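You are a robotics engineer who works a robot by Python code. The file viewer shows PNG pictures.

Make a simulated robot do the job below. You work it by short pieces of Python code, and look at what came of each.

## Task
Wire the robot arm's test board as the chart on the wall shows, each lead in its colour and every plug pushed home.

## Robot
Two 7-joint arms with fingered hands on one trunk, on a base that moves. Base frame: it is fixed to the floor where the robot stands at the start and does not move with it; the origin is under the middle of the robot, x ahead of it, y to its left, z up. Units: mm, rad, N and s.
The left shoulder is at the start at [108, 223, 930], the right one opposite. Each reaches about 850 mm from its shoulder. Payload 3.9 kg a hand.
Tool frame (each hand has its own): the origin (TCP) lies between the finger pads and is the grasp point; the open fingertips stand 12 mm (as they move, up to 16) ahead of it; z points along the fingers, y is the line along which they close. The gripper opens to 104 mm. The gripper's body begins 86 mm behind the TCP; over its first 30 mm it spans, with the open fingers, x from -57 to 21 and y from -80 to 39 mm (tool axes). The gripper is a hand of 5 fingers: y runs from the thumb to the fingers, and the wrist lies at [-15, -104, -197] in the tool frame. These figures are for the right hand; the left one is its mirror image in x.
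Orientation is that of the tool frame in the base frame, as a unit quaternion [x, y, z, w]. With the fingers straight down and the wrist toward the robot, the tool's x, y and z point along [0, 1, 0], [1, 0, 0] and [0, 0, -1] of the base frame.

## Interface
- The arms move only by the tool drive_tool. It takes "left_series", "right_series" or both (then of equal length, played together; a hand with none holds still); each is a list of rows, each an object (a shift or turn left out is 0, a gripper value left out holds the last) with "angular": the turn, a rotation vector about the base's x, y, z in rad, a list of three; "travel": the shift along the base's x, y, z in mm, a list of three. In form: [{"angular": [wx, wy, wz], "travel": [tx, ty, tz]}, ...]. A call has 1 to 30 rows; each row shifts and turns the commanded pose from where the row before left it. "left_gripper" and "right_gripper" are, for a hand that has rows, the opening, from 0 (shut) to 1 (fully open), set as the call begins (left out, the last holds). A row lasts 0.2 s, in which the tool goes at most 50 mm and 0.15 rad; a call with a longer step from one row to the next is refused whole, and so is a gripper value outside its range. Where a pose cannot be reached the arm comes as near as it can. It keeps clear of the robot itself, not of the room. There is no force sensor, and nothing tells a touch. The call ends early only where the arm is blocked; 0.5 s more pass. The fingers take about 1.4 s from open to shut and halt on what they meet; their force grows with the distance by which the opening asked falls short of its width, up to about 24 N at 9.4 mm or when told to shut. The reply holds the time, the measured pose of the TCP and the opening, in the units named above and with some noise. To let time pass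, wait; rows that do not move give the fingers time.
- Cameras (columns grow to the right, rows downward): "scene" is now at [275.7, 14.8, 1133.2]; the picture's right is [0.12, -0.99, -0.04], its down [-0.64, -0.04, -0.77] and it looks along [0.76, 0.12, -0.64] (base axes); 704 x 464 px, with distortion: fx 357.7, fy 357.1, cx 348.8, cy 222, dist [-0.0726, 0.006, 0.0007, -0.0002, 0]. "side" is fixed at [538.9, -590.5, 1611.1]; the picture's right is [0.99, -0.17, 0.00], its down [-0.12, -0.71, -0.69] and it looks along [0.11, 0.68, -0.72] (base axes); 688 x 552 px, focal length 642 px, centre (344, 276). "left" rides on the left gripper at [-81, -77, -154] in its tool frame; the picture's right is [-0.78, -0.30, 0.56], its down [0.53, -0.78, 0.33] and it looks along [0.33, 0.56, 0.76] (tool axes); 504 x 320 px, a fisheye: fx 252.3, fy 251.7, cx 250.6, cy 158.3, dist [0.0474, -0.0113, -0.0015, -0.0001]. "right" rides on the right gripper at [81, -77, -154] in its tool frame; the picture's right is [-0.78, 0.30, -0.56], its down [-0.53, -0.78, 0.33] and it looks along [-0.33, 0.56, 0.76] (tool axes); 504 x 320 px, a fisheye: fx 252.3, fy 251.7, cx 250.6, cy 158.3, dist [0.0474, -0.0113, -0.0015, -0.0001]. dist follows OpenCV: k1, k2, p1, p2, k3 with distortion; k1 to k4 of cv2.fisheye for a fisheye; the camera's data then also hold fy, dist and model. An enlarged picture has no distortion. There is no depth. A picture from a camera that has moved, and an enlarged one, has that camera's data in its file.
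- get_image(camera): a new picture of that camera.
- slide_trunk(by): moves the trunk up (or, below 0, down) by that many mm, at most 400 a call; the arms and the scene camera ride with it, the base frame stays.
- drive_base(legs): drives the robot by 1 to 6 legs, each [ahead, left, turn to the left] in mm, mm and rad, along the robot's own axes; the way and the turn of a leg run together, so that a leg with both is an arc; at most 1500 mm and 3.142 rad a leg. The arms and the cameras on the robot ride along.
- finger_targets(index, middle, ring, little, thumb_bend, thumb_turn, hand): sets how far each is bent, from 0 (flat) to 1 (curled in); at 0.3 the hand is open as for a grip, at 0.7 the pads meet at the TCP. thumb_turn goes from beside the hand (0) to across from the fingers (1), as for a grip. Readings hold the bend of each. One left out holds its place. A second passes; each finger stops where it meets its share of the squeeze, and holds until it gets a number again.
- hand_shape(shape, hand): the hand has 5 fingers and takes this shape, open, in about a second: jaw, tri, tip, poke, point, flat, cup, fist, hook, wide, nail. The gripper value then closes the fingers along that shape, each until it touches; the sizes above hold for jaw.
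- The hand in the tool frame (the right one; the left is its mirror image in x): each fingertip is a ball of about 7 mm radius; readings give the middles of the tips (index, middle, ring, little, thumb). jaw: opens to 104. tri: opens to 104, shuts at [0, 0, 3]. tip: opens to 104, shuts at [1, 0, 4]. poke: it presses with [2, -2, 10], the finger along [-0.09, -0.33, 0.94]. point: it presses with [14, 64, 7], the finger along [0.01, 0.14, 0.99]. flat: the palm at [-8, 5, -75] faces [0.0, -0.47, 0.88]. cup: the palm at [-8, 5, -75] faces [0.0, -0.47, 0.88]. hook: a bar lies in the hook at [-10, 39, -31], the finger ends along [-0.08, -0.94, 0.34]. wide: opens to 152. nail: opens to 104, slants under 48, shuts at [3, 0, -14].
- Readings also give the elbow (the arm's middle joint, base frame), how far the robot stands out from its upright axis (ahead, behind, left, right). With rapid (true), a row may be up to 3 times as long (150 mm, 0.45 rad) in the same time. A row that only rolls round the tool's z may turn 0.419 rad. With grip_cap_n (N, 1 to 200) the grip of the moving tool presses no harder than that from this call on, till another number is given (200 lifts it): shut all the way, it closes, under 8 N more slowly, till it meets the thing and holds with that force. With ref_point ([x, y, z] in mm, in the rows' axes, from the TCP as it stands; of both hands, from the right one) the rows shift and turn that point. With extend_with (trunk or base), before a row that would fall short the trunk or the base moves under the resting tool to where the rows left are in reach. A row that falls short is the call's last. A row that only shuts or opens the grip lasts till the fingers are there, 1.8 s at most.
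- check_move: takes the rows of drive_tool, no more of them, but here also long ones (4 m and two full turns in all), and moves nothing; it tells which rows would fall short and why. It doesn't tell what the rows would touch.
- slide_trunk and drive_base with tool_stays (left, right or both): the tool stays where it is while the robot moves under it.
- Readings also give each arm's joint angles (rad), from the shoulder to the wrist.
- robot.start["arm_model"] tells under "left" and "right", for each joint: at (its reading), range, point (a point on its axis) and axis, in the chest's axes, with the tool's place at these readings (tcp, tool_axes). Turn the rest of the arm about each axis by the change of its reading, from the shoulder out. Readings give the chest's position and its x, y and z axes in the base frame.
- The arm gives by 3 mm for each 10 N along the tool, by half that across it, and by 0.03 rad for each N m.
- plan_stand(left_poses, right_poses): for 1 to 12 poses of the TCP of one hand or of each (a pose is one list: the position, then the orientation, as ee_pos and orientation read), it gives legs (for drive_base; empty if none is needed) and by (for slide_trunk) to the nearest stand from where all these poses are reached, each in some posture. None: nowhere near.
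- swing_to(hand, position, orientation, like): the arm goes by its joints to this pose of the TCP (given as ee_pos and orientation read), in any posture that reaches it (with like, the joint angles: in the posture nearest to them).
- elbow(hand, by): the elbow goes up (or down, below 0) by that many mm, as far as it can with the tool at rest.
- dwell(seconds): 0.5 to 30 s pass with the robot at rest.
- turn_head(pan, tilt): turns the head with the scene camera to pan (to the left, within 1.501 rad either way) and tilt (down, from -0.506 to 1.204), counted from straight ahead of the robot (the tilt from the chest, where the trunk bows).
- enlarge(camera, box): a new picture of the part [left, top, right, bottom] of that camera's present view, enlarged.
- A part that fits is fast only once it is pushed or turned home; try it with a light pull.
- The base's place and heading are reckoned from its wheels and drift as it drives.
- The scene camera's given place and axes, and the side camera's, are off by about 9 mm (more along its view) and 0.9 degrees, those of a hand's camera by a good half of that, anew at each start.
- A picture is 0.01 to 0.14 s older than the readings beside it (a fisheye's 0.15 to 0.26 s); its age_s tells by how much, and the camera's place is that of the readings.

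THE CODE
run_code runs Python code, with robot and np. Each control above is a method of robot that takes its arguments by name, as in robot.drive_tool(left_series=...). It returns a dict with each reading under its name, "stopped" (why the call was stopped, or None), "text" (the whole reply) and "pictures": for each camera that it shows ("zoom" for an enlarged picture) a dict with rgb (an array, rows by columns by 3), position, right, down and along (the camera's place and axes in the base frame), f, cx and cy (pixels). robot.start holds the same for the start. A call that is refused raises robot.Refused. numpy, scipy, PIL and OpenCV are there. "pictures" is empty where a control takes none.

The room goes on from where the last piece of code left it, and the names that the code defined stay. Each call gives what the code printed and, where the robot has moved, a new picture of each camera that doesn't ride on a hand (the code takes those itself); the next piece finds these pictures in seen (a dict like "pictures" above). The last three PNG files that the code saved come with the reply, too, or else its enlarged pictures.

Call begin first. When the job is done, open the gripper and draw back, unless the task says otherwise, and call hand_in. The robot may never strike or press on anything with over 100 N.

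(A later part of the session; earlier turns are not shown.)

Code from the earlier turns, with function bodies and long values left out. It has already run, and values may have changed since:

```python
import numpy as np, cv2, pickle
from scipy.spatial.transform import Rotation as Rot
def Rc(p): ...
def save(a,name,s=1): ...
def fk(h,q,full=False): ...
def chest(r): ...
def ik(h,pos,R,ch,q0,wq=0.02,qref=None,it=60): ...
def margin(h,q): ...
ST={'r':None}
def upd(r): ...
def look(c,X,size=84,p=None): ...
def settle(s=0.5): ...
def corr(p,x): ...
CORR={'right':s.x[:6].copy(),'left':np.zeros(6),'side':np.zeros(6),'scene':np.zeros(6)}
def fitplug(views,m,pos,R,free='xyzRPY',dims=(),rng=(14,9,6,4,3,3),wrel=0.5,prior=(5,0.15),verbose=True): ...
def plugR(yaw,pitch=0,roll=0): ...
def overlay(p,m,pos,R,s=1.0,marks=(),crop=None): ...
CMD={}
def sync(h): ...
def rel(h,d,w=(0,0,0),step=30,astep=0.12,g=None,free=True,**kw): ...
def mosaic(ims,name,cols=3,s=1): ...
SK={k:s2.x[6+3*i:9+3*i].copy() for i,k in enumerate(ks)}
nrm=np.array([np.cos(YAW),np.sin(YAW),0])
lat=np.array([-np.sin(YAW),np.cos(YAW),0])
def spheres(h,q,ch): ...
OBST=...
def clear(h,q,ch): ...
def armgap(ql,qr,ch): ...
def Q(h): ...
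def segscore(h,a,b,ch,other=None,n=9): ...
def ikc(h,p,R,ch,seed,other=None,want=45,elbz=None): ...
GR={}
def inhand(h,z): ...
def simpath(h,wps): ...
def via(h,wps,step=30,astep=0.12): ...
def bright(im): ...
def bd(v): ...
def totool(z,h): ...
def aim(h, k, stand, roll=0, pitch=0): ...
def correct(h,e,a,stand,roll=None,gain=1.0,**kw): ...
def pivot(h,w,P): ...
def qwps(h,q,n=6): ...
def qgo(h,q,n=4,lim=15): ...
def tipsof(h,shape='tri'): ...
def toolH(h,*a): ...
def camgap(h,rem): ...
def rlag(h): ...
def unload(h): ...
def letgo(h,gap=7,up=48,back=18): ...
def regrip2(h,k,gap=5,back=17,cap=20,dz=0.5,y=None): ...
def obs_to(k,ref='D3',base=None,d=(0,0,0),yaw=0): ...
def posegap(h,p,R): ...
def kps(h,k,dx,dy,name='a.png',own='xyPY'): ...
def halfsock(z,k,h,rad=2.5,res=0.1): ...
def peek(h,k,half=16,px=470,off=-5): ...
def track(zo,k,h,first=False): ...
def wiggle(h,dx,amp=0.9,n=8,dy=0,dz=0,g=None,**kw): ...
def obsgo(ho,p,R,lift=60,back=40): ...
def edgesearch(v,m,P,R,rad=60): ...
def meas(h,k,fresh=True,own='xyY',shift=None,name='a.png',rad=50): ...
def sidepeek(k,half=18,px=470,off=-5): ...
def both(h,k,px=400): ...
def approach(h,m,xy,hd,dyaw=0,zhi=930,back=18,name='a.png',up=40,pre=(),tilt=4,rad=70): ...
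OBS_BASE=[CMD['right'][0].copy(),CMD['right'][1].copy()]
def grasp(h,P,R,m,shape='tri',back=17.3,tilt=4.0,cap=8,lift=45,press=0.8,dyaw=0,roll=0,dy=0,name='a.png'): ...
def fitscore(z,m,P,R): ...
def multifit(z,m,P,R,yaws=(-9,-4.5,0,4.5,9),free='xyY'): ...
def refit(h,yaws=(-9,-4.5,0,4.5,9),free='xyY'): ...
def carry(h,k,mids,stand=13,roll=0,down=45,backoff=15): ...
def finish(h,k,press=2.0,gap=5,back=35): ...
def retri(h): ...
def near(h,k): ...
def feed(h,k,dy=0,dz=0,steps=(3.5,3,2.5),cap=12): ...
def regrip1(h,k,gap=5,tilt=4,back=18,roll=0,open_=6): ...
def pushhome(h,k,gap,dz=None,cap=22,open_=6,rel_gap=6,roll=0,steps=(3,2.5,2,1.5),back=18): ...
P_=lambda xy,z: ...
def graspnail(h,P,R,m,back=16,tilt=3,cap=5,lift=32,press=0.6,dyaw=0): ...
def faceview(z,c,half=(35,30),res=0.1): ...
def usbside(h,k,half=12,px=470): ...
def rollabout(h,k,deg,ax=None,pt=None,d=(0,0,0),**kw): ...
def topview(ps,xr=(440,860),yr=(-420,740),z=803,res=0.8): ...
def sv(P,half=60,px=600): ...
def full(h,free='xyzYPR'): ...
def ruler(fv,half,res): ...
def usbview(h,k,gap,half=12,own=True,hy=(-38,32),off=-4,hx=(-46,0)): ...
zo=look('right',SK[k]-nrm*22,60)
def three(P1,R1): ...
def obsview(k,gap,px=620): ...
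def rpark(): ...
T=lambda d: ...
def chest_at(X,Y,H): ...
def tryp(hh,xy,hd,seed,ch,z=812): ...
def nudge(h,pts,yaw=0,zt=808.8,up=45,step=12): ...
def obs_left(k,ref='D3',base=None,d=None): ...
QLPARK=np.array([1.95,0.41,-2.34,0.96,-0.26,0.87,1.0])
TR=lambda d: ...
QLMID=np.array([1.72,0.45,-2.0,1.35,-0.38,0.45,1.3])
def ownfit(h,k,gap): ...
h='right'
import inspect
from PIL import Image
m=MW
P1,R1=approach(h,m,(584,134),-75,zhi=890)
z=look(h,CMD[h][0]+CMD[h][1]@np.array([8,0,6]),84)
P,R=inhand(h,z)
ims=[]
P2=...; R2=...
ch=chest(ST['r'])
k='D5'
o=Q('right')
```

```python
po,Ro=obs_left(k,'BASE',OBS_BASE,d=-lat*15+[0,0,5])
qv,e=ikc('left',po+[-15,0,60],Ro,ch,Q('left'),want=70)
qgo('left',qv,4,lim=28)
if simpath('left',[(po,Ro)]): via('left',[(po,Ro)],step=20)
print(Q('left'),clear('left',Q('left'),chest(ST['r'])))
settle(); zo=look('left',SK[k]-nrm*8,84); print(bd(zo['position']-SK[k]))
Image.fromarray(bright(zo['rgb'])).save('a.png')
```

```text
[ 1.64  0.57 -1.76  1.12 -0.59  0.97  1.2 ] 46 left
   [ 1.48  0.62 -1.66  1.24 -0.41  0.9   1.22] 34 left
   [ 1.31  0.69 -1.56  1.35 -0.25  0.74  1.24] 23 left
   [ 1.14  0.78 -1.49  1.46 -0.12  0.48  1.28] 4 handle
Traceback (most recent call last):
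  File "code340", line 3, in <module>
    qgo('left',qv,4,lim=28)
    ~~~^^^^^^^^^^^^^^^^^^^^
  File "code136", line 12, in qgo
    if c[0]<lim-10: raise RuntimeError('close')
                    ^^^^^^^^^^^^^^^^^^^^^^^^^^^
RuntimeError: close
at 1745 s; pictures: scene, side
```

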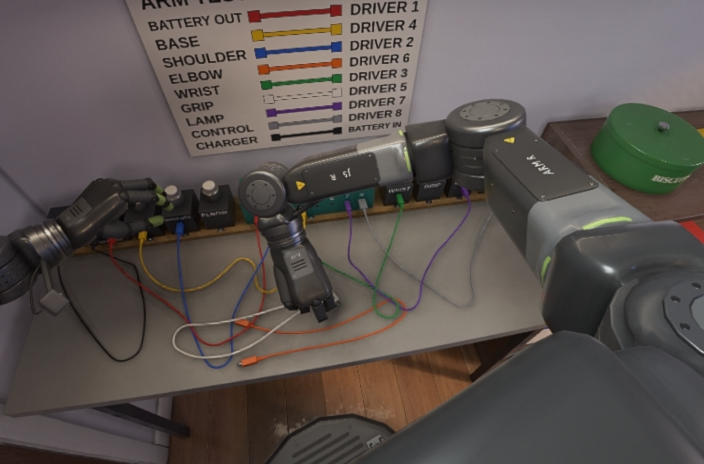

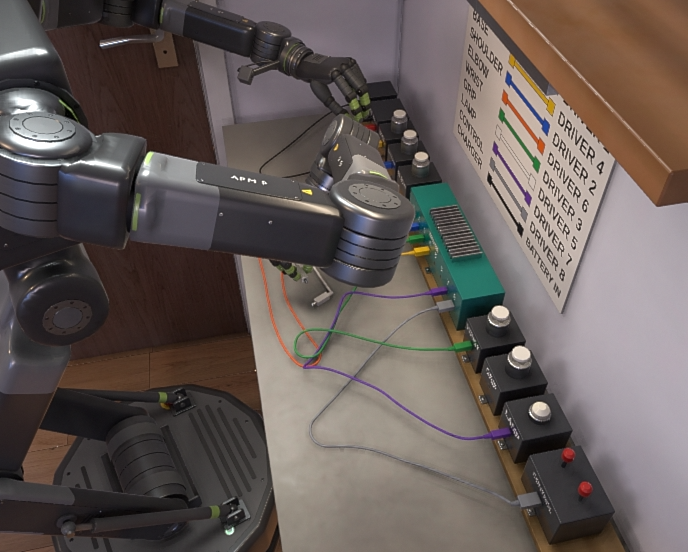

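```python
print(ST['r']['text'][-900:])
ch=chest(ST['r']); q0=Q('left'); p,R=CMD['left']; print(p,qv,po)
def selfmotion(h,q0,p,R,ch,sgn,n=14,ds=0.12):
    out=[]; q=q0.copy(); prev=None
    for i in range(n):
        x,Rr=fk(h,q); J=np.zeros((6,7))
        for j in range(7):
            d=np.zeros(7); d[j]=1e-4; x2,R2=fk(h,q+d); J[:3,j]=(x2-x)/1e-4/300; J[3:,j]=Rot.from_matrix(R2@Rr.T).as_rotvec()/1e-4
        v=np.linalg.svd(J)[2][-1]
        if prev is None: v=v*np.sign(v[0])*sgn
        elif v@prev<0: v=-v
        prev=v; q,e,_=ik(h,p,R,ch,q+v*ds*2); P,r=spheres(h,q,ch)
        out.append((q.copy(),e)); print(q.round(2),round(e,1),clear(h,q,ch),P[3].round(),np.round(margin(h,q).min(),2))
    return out
P,r=spheres('left',q0,ch); print(P[:8].round(),r[:8]); print(ST['r']['left_elbow'] if 'left_elbow' in ST['r'] else list(ST['r'].keys()))
a=selfmotion('left',q0,p,R,ch,1,n=9); print(); b=selfmotion('left',q0,p,R,ch,-1,n=9)
```

```text
5.4], [36.4, -9.7, -60.9], [-0.2, -16.7, 2.9]]
left_joint angles: [1.143, 0.775, -1.492, 1.457, -0.115, 0.483, 1.276]
left_elbow: [308.7, 653.5, 1126.2]
right_ee_pos: [576.3, 153.9, 856.8]
right_orientation: [0.795, -0.606, 0.027, 0.02]
right_width: 4.9
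right_shape: tri
right_bend: [0.67, 0.68, 1.0, 1.0, 0.69, 1.0]
right_fingertips: [[8.1, 10.9, 3.8], [-9.1, 9.3, 4.7], [-24.8, -3.8, -64.9], [-36.6, -5.2, -71.5], [0.3, -10.7, 2.9]]
right_joint angles: [1.253, 0.497, -1.684, 1.599, -1.293, 1.613, 1.192]
right_elbow: [627.9, -83.4, 1135.9]
left joints allow a turn about the tool's z of: [4.712, -3.491]
trunk travel left (down, up): [-347.0, 44.0]
robot x, y, heading: [228.6, 159.4, 0.339]
stands out: [585.0, 336.0, 508.0, 430.0]
chest position: [204.7, 152.1, 1233.2]
chest axes: [[0.9413, 0.3373, -0.0102], [-0.3373, 0.9414, -0.0005], [0.0094, 0.0039, 0.9999]]
head pan, tilt: [-0.497, 0.901]
[716.41 399.41 976.8 ] [ 1.76  0.53 -2.56  1.45  1.21  0.82  0.45] [731.4  399.64 917.15]
[[ 221.  485. 1192.]
 [ 263.  569. 1161.]
 [ 305.  652. 1130.]
 [ 375.  631. 1109.]
 [ 444.  610. 1088.]
 [ 514.  588. 1068.]
 [ 584.  567. 1047.]
 [ 620.  526. 1039.]] [55. 55. 68. 46. 46. 46. 58. 45.]
[308.7, 653.5, 1126.2]
[ 1.21  0.77 -1.6   1.44  0.05  0.49  1.16] 0.1 (np.float64(11.435473280428823), 'left') [ 381.  632. 1118.] 0.96
[ 1.28  0.76 -1.71  1.44  0.21  0.5   1.04] 0.0 (np.float64(10.51567232318314), 'left') [ 385.  633. 1129.] 0.85
[ 1.35  0.75 -1.83  1.44  0.37  0.52  0.93] 0.0 (np.float64(10.798691297851292), 'left') [ 390.  632. 1140.] 0.74
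[ 1.43  0.74 -1.95  1.44  0.53  0.54  0.82] 0.0 (np.float64(12.478378923765831), 'left') [ 396.  631. 1152.] 0.62
[ 1.5   0.71 -2.07  1.44  0.69  0.58  0.72] 0.0 (np.float64(15.868745848139838), 'left') [ 402.  629. 1164.] 0.5
[ 1.57  0.67 -2.2   1.44  0.84  0.63  0.63] 0.0 (np.float64(21.426645567688638), 'left') [ 410.  625. 1176.] 0.37
[ 1.65  0.63 -2.33  1.44  0.99  0.69  0.55] 0.0 (np.float64(29.732446084890512), 'left') [ 418.  619. 1189.] 0.23
[ 1.71  0.57 -2.47  1.44  1.13  0.77  0.48] 0.0 (np.float64(41.41524596400404), 'left') [ 428.  611. 1203.] 0.1
[ 1.75  0.53 -2.55  1.44  1.2   0.82  0.45] 0.0 (np.float64(49.489240979603665), 'left') [ 434.  605. 1210.] 0.02

[ 1.07  0.76 -1.38  1.44 -0.27  0.51  1.39] 0.1 (np.float64(-9.599367379201645), 'handle') [ 373.  628. 1096.] 1.07
[ 1.    0.75 -1.26  1.44 -0.43  0.53  1.5 ] 0.0 (np.float64(-20.56332998596931), 'handle') [ 369.  624. 1085.] 1.07
[ 0.92  0.72 -1.14  1.44 -0.59  0.56  1.61] 0.0 (np.float64(-27.149007357539475), 'handle') [ 366.  619. 1073.] 1.07
[ 0.85  0.69 -1.01  1.44 -0.75  0.6   1.7 ] 0.0 (np.float64(-25.156413724332317), 'handle') [ 364.  613. 1061.] 1.07
[ 0.78  0.65 -0.88  1.44 -0.9   0.65  1.79] 0.0 (np.float64(-14.476800823463122), 'handle') [ 362.  604. 1047.] 1.06
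[ 0.71  0.6  -0.75  1.44 -1.04  0.72  1.86] 0.0 (np.float64(-0.22307321289599713), 'handle') [ 360.  593. 1034.] 1.0
[ 0.64  0.54 -0.61  1.44 -1.18  0.81  1.92] 0.0 (np.float64(17.65006604173243), 'handle') [ 360.  580. 1020.] 0.94
[ 0.59  0.46 -0.47  1.44 -1.32  0.9   1.96] 0.0 (np.float64(39.336061131550764), 'handle') [ 362.  564. 1006.] 0.86
[ 0.55  0.37 -0.34  1.44 -1.45  1.    1.99] 0.0 (np.float64(64.78562617352654), 'handle') [365. 545. 995.] 0.77
at 1745 s; pictures: none, as the robot has not moved
```

```python
sync('left')
for d in ([8,-15,0],[8,-15,0]):
    rel('left',d,step=20); print(Q('left'),clear('left',Q('left'),chest(ST['r'])),ST['r']['left_elbow'])
pr,Rr=aim(h,k,12); qr,er,_=ik(h,pr,Rr,ch,Q(h)); print('gap at insertion',armgap(Q('left'),qr,ch),'now',armgap(Q('left'),Q(h),ch))
settle(); zo=look('left',SK[k]-nrm*8,84); print(bd(zo['position']-SK[k]))
Image.fromarray(bright(zo['rgb'])).save('a.png')
```

```text
[ 1.15  0.74 -1.5   1.45 -0.12  0.45  1.28] (np.float64(4.352482125017403), 'handle') [316.1, 646.8, 1127.8]
[ 1.16  0.7  -1.5   1.44 -0.12  0.43  1.29] (np.float64(5.6539088496667915), 'handle') [327.4, 639.3, 1127.4]
gap at insertion 51.02428033191126 now 95.69416732795361
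[-239.98  311.92  184.41]
at 1747 s; pictures: scene, side, a.png
```

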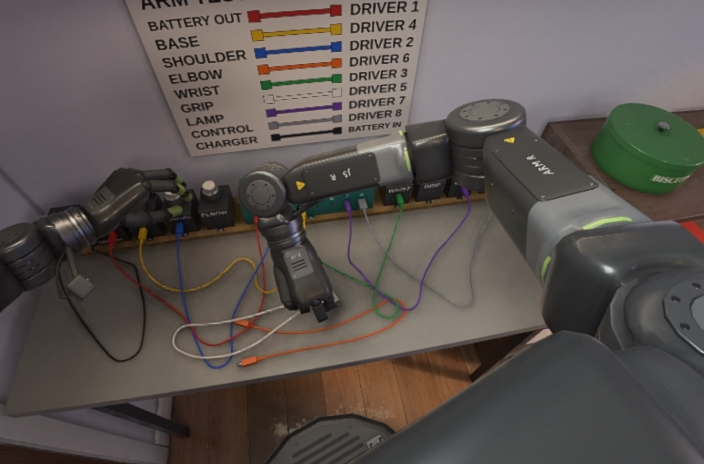

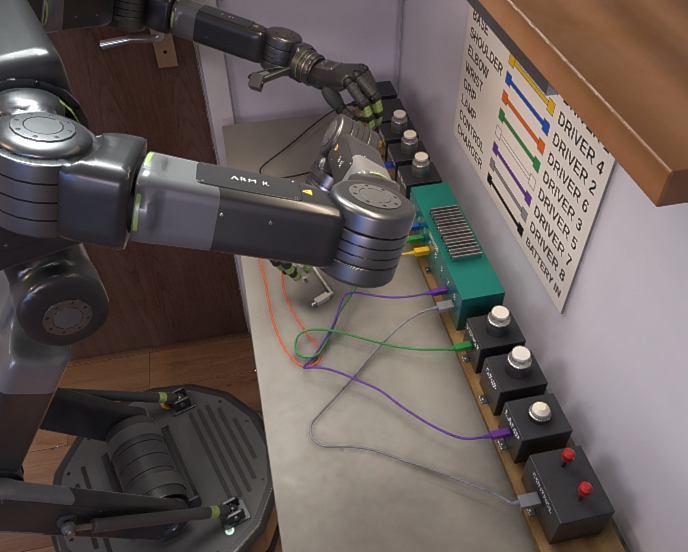

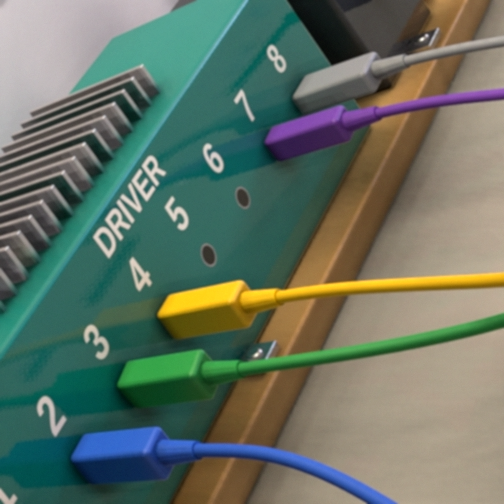

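```python
upd(robot.elbow(hand='left',by=40)); print(Q('left'),clear('left',Q('left'),chest(ST['r'])),ST['r']['left_elbow'])
e,a=carry(h,k,[([590,140,915],TR(-60)),([650,125,920],TR(-20))],stand=12)
```

```text
[ 1.32  0.69 -1.76  1.44  0.32  0.44  0.96] (np.float64(23.72779082538193), 'left') [339.3, 644.9, 1159.0]
hand ypr [2.7 4.  0. ]
[(95, (120, 'table'), np.float64(0.0)), (101, (134, 'back'), np.float64(0.0)), (73, (63, 'back'), np.float64(0.0)), (51, (42, 'boxes'), np.float64(0.0))] [ 1.41  0.32 -1.91  1.25 -1.85  1.76 -0.25] ['every row is in reach']
sock 0.82 tip [-10.03   3.13   1.35] ypr [-0.4 -0.  -0.1] own shift [ 0.   0.2 -0.1] edge (2.6, 31, 42) w 4.6 depth 189.9
at 1753 s; pictures: scene, side, a.png
```

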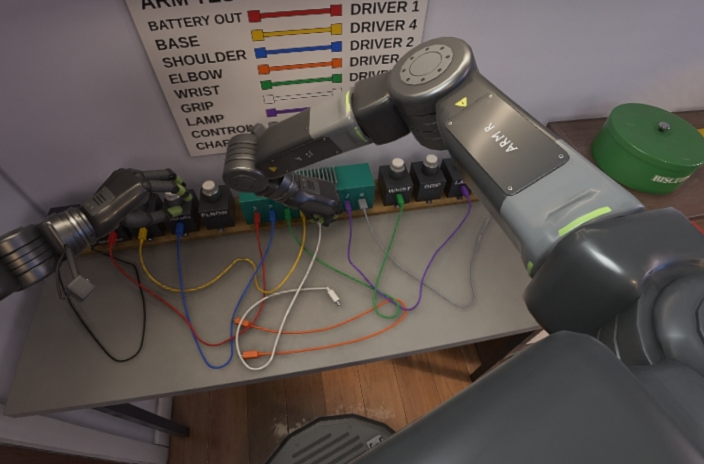

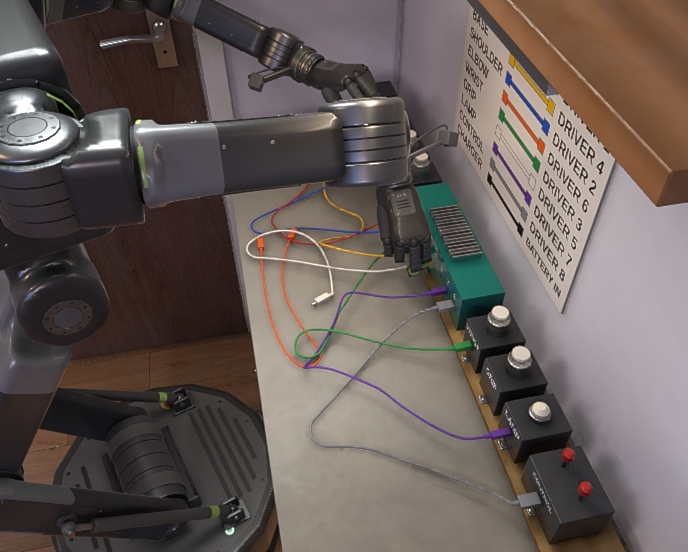

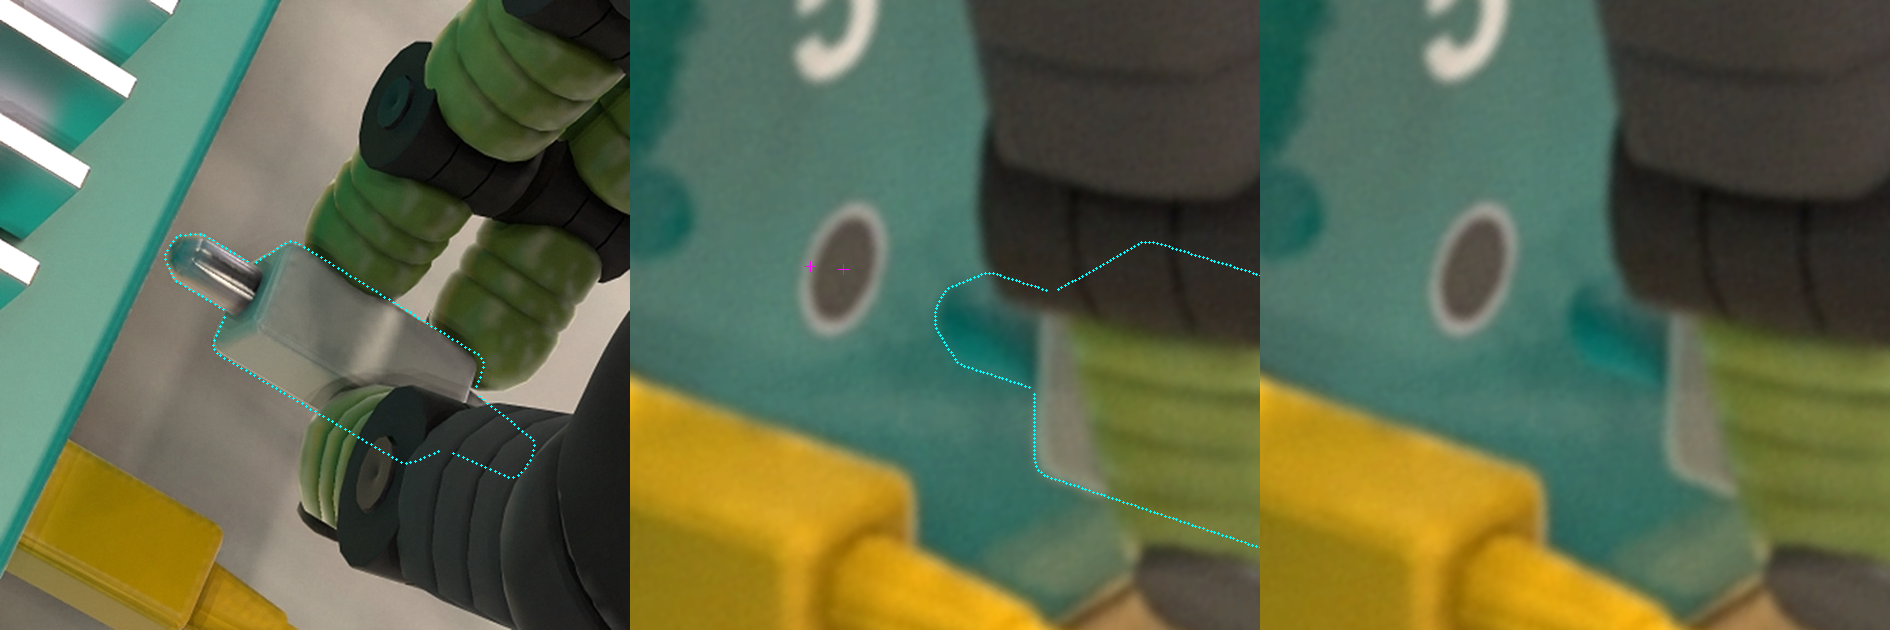

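```python
correct(h,e,a*0,3.0); e,a=meas(h,k,rad=40)
```

```text
sock 0.49 tip [-2.21  0.74  0.27] ypr [-1.1 -0.  -0.1] own shift [ 0.   0.2 -0.1] edge (3.1, 15, 42) w 4.6 depth 189.1
at 1755 s; pictures: scene, side, a.png
```

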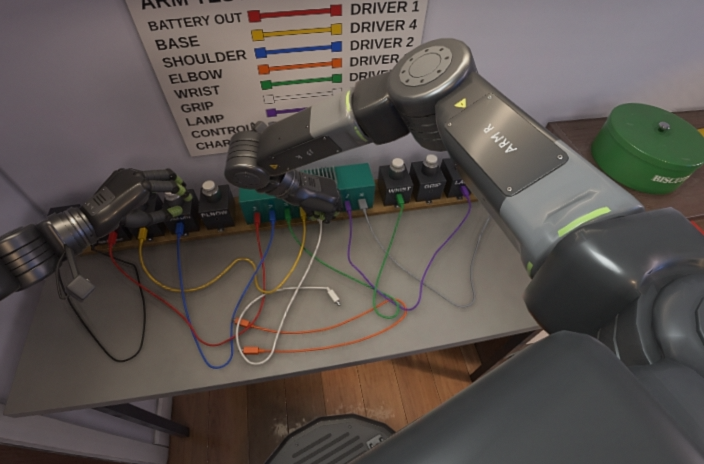

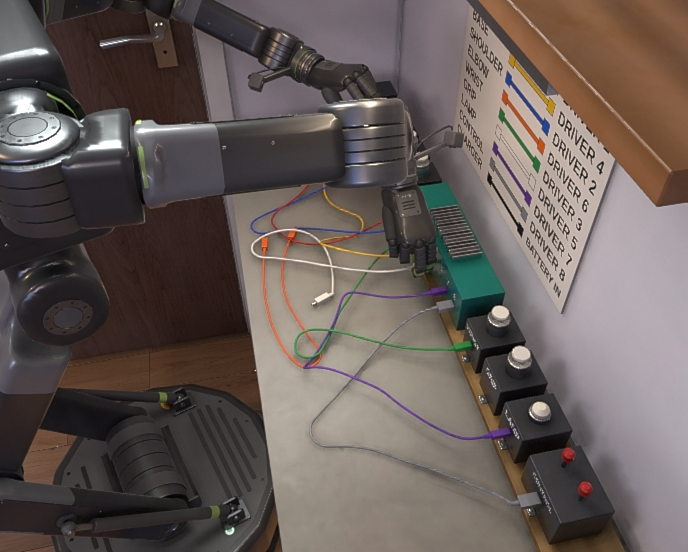

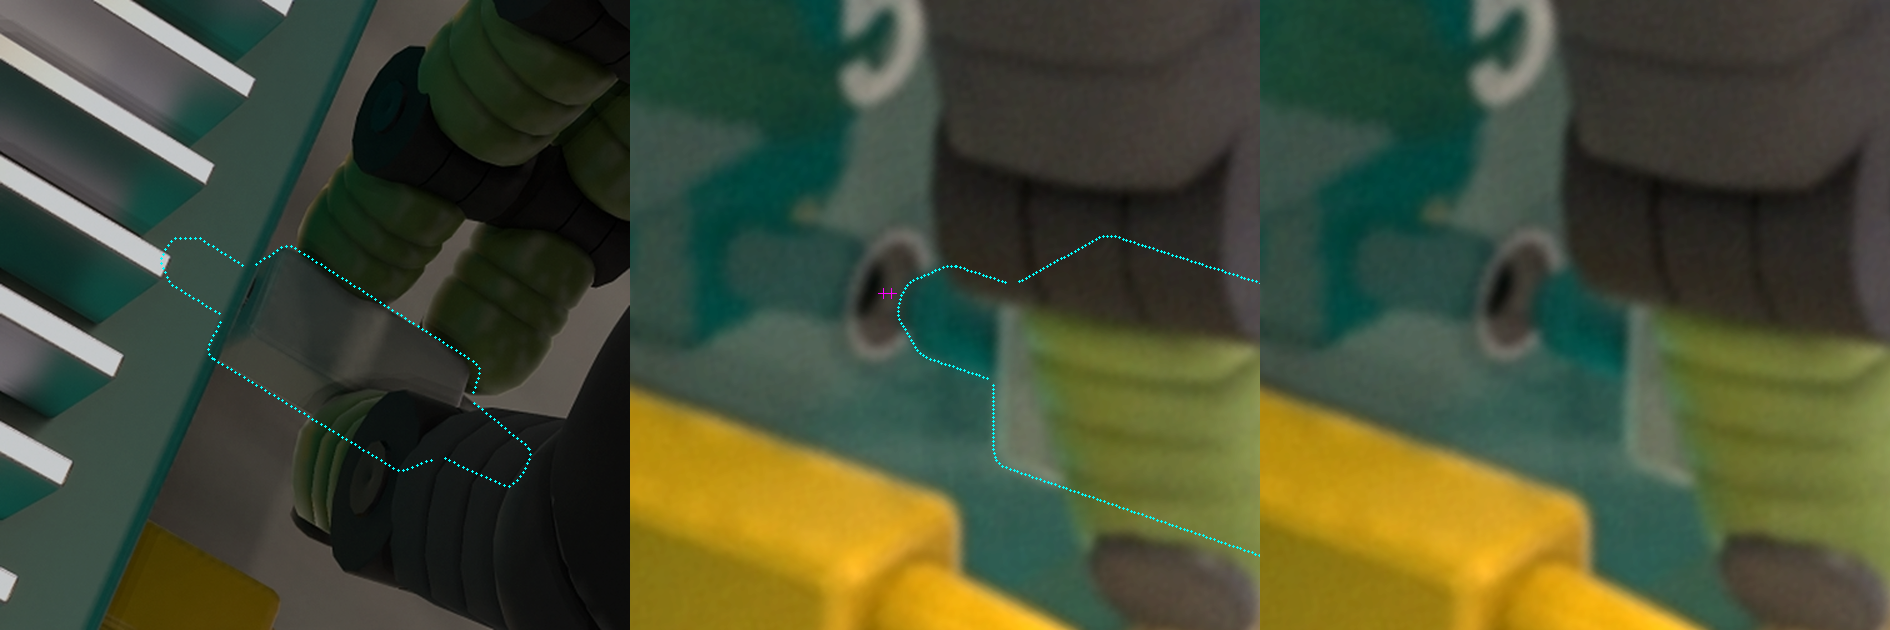

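```python
feed(h,k,-0.9,-0.1,steps=(2.5,3,2.5,1.5))
```

```text
lag [-0.6  0.8 -0.4] w 5.5 s 0.36
  lag [-1.4  0.3 -0.7] w 6.5 s 0.35
  lag [-0.5  1.1 -1.2] w 6.4 s 0.35
  lag [-1.7  1.4 -2. ] w 5.9 s 0.35
at 1763 s; pictures: scene, side, a.png
```

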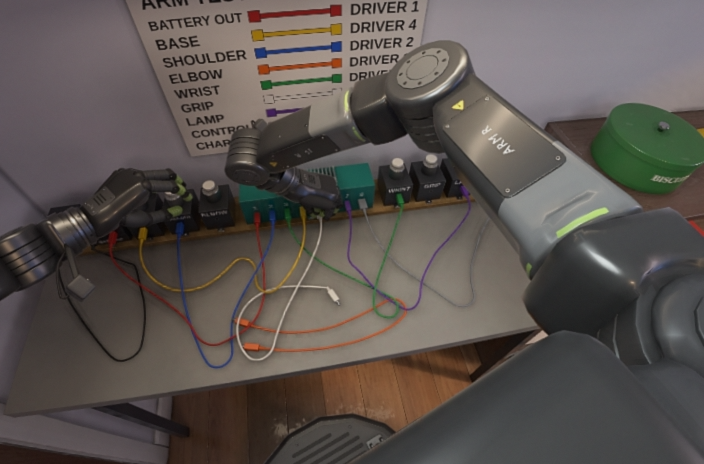

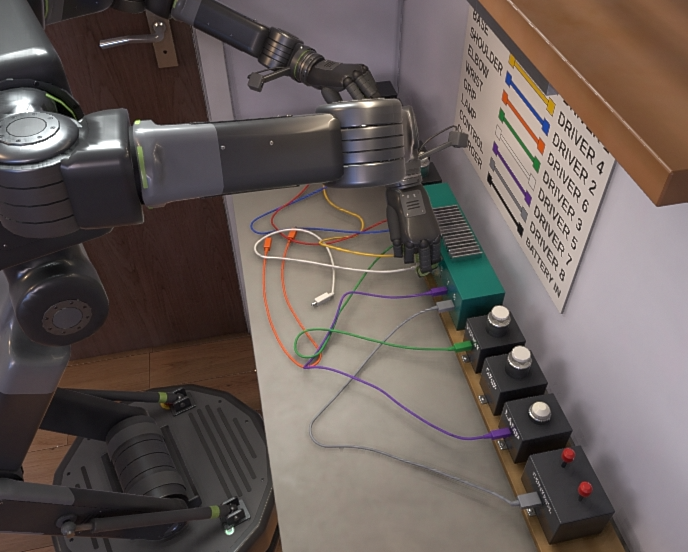

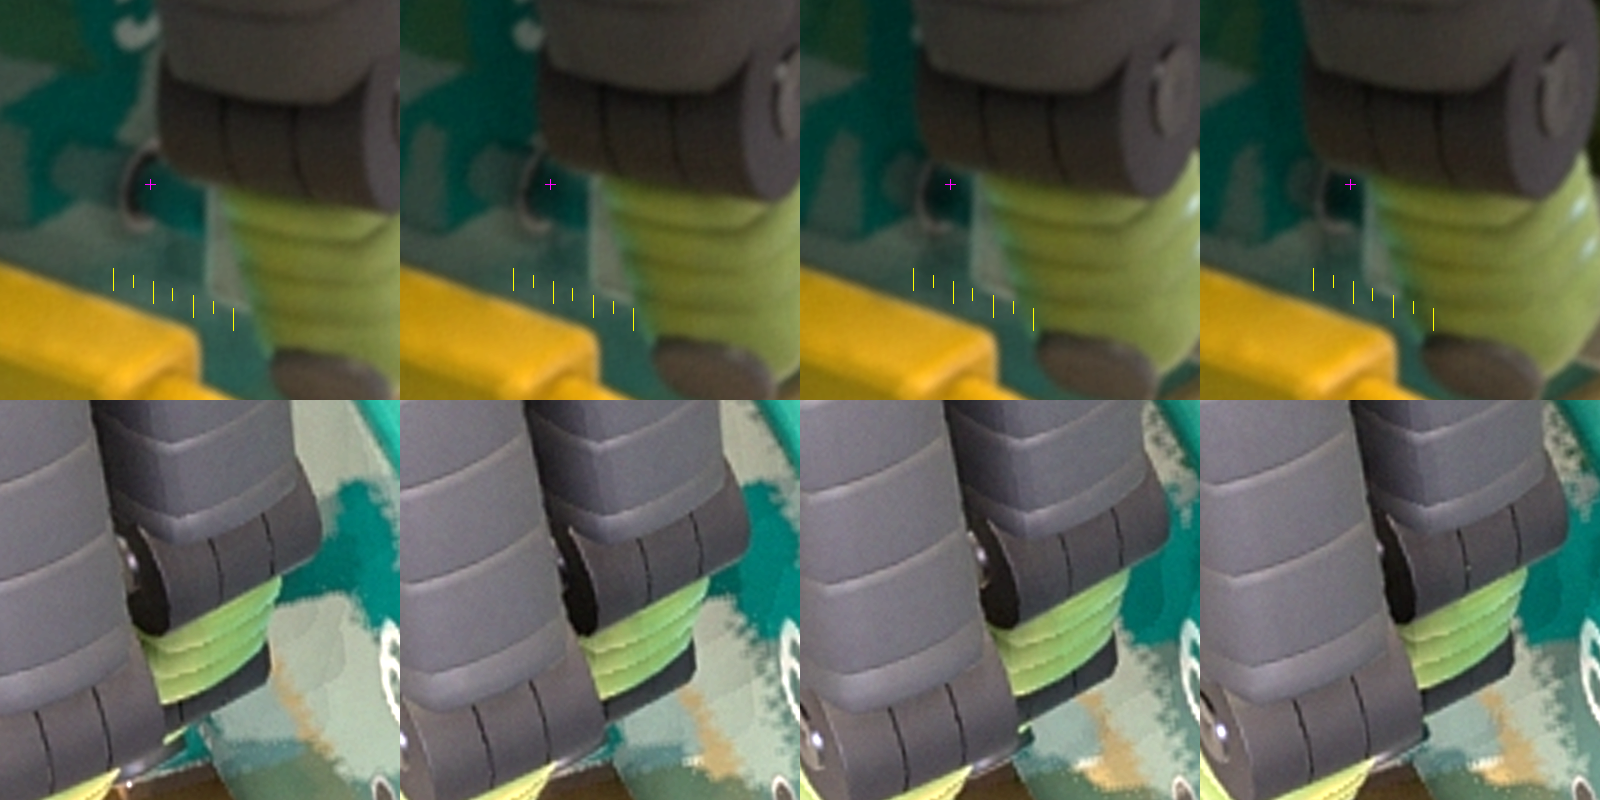

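```python
wiggle(h,1.5,amp=0.7,dz=-0.6,dy=0.3)
b=both(h,k); o_=ownfit(h,k,4.5)
mosaic([b,o_],'a.png')
```

```text
lag [-2.5  0.9 -1.6] w 4.4 s 0.27
multifit 55 [798.76 136.69 845.2 ] [-2. -0.  0.]
plug [-4.4 -0.2  0. ] yaw -3.5 edge (2.389393939393939, 33, 42) lag [-2.5  0.9 -1.6]
at 1766 s; pictures: scene, side, a.png
```

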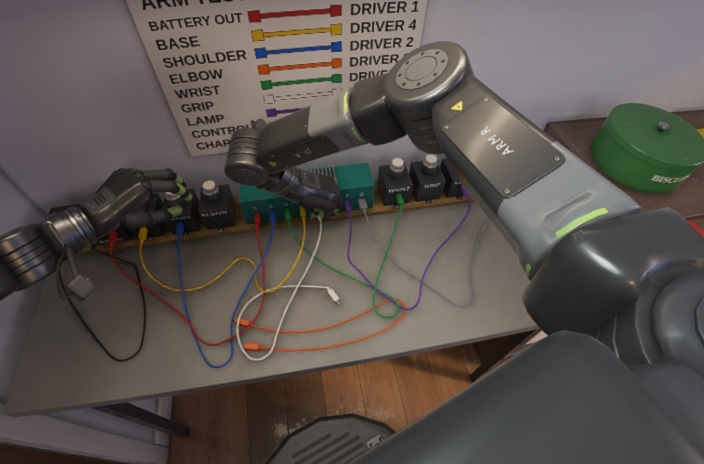

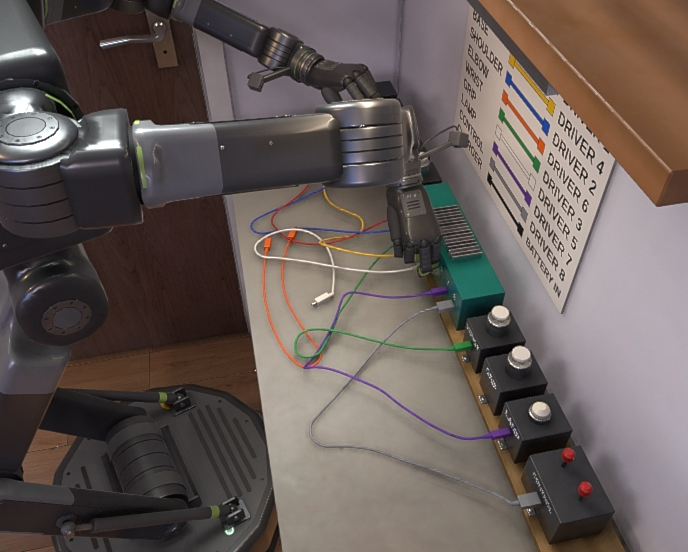

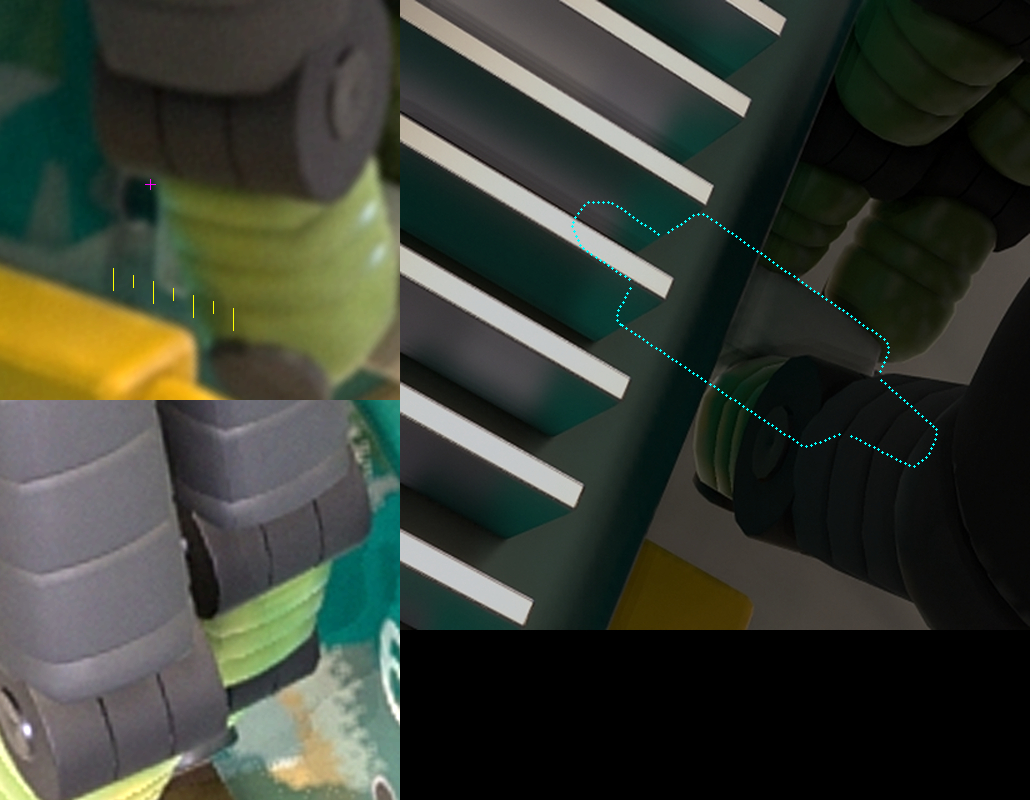

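```python
pushhome(h,k,4.5,open_=4.5,rel_gap=4.5)
```

```text
multifit 71 [799.76 135.94 845.2 ] [ 0.5 -0.   0. ]
plug [-3.4 -0.9  0. ] yaw -1.0 edge (2.724193548387098, 31, 42)
  lag [ 0.2  0.4 -0.7] w 5.9 s 0.25
  lag [-1.9 -0.5 -0.8] w 5.8 s 0.19
  lag [-4.   0.  -1.2] w 5.1 s 0.19
  lag [-4.9  1.2 -1. ] w 5.2 s 0.20
  lag [-4.2  0.8 -0.5] w 5.2 s 0.44
at 1789 s; pictures: scene, side, b.png, a.png
```

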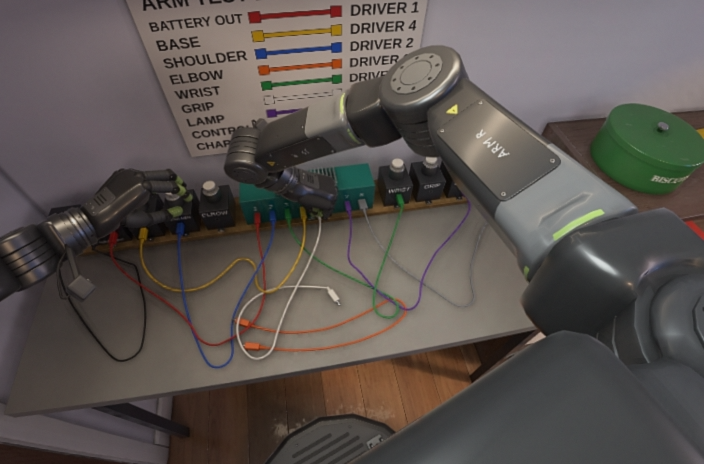

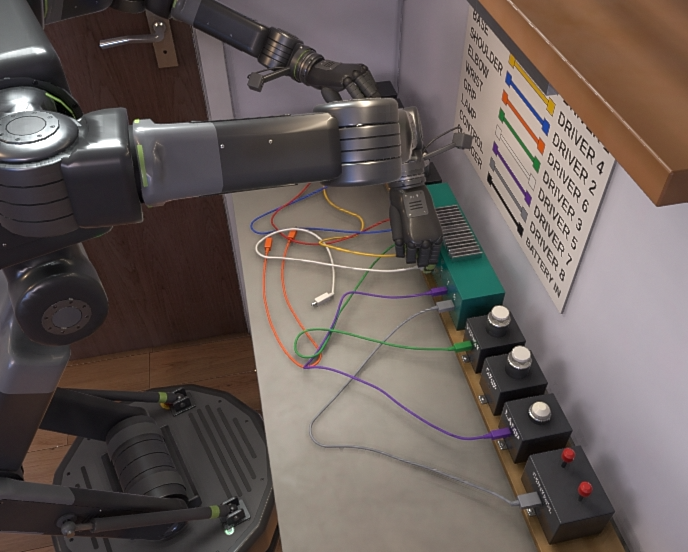

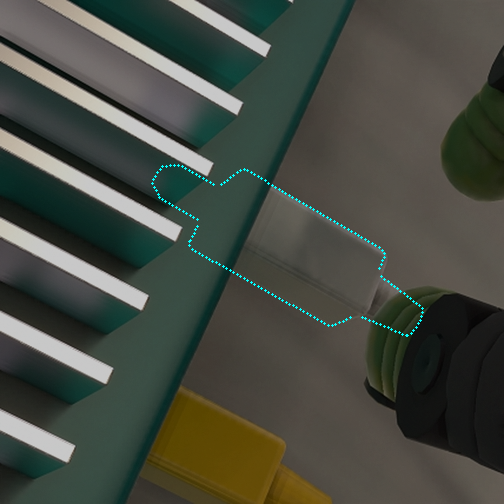

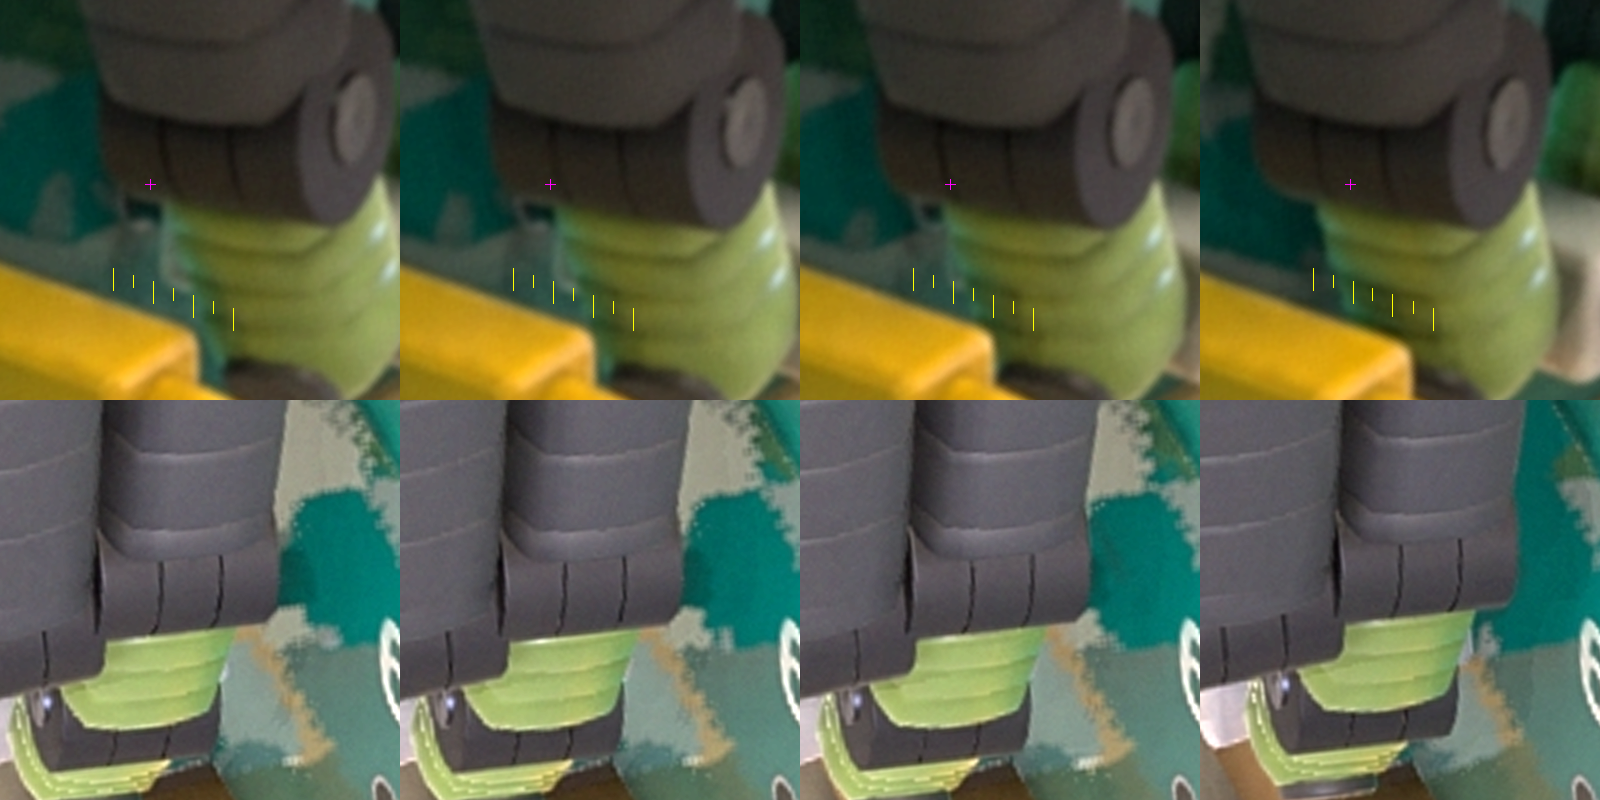

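```python
finish(h,k,press=1.2,gap=4.5)
```

```text
lag [-5.3  1.1 -0.5] w 5.2 s 0.45
  lag [1.1 2.7 0.5] w 5.5 s 0.42
  lag [-0.  -0.7 -0.3] w 14.3 s 0.32
at 1798 s; pictures: scene, side, a.png
```

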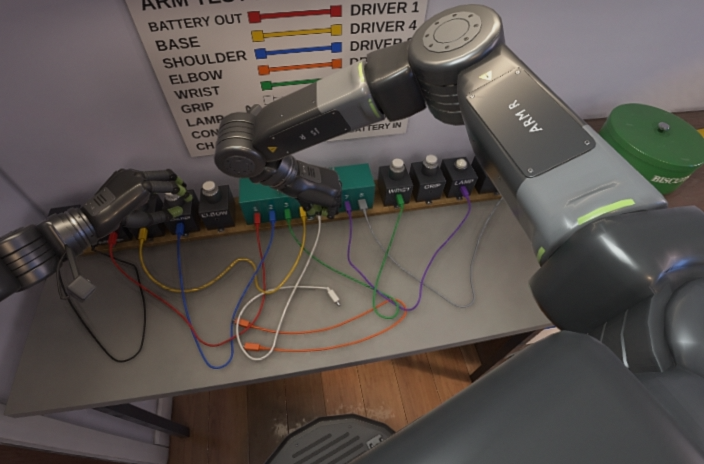

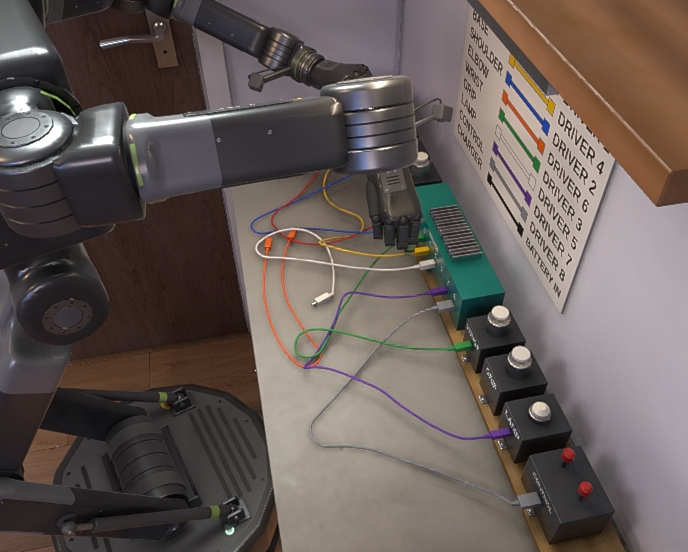

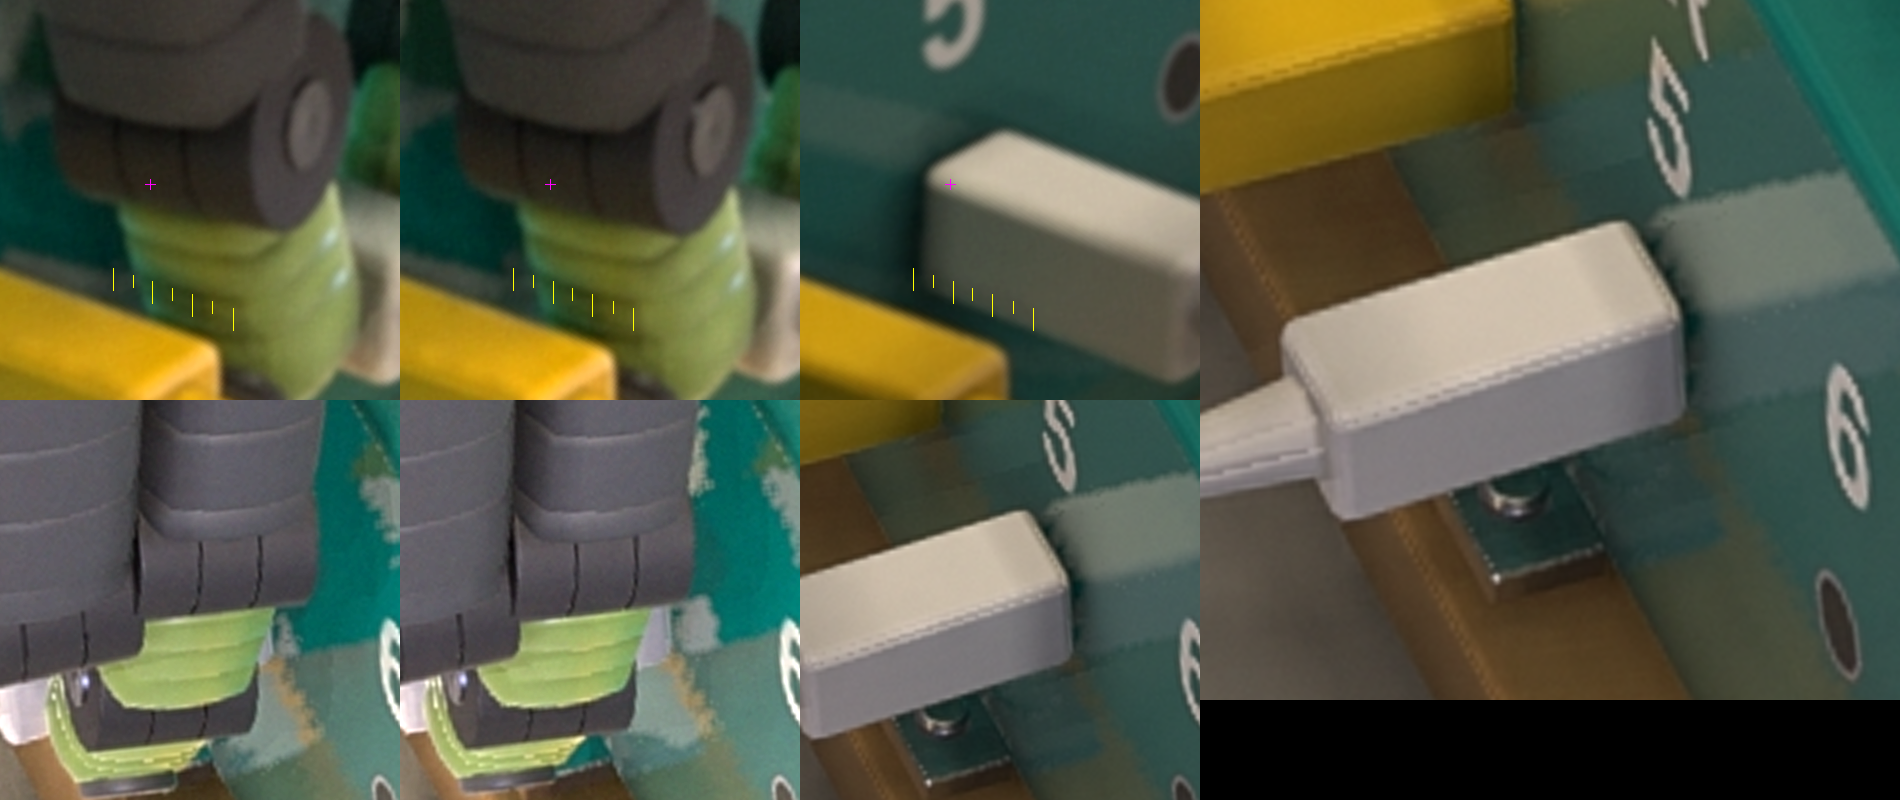

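```python
retri(h)
def rowview(keys,cam='side',box=150,res=0.12,x0=-42,x1=8):
    c=np.mean([SK[k_] for k_ in keys],0); z=look(cam,c-nrm*12,box)
    l0=min((SK[k_]-c)@lat for k_ in keys)-14; l1=max((SK[k_]-c)@lat for k_ in keys)+14
    L,N=np.meshgrid(np.arange(l1,l0,-res),np.arange(x1,x0,-res)); Pw=c+L[...,None]*lat+N[...,None]*nrm+[0,0,5.5]
    d=Pw-z['position']; w=d@z['along']; u=z['f']*(d@z['right'])/w+z['cx']; v=z['f']*(d@z['down'])/w+z['cy']
    out=cv2.remap(z['rgb'],u.astype('f4'),v.astype('f4'),cv2.INTER_CUBIC); out=bright(out).copy()
    for n_ in range(-40,8,4):
        y=int((x1-n_)/res); out[y,::6]=(255,255,0)
        cv2.putText(out,str(n_),(2,y+4),0,0.4,(255,255,0))
    return out
save(rowview(['D4','D5','D7'],box=115),'a.png')
```

```text
at 1802 s; pictures: scene, side, a.png
```

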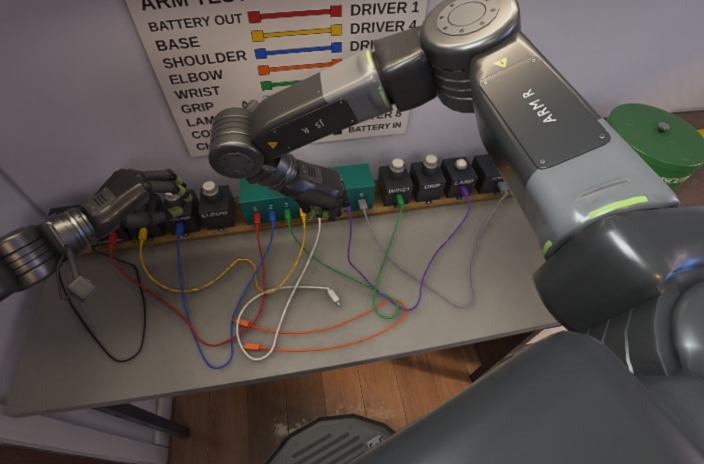

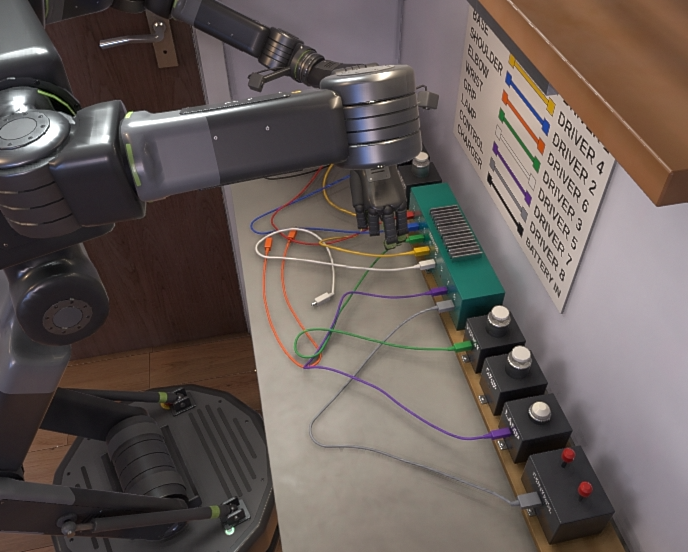

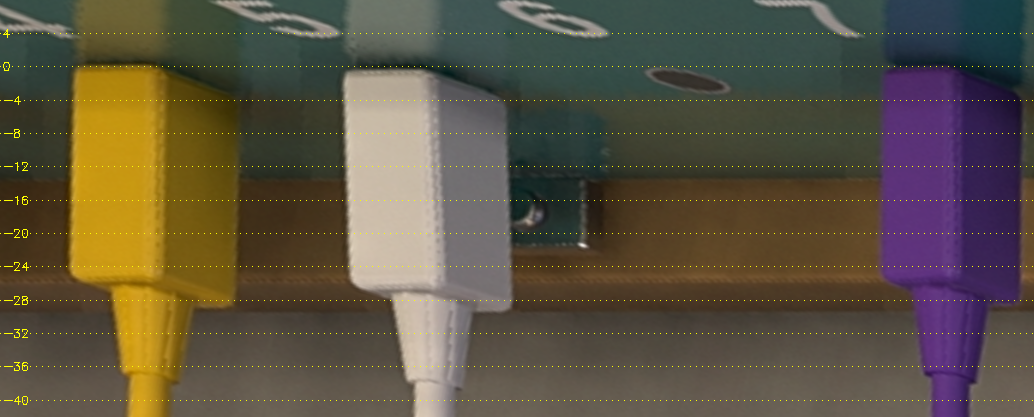

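```python
d,ex=regrip1(h,k,gap=0.6,open_=4.5,back=21); save(GR['rgim'],'b.png'); print(d,ex)
```

```text
multifit 83 [803.13 137.3  845.2 ] [ 0.4 -0.   0. ]
plug [0.  0.3 0. ] yaw -1.0 edge (3.176470588235295, 34, 42)
[0.03 0.34 0.  ] 3.176470588235295
at 1808 s; pictures: scene, side, b.png
```

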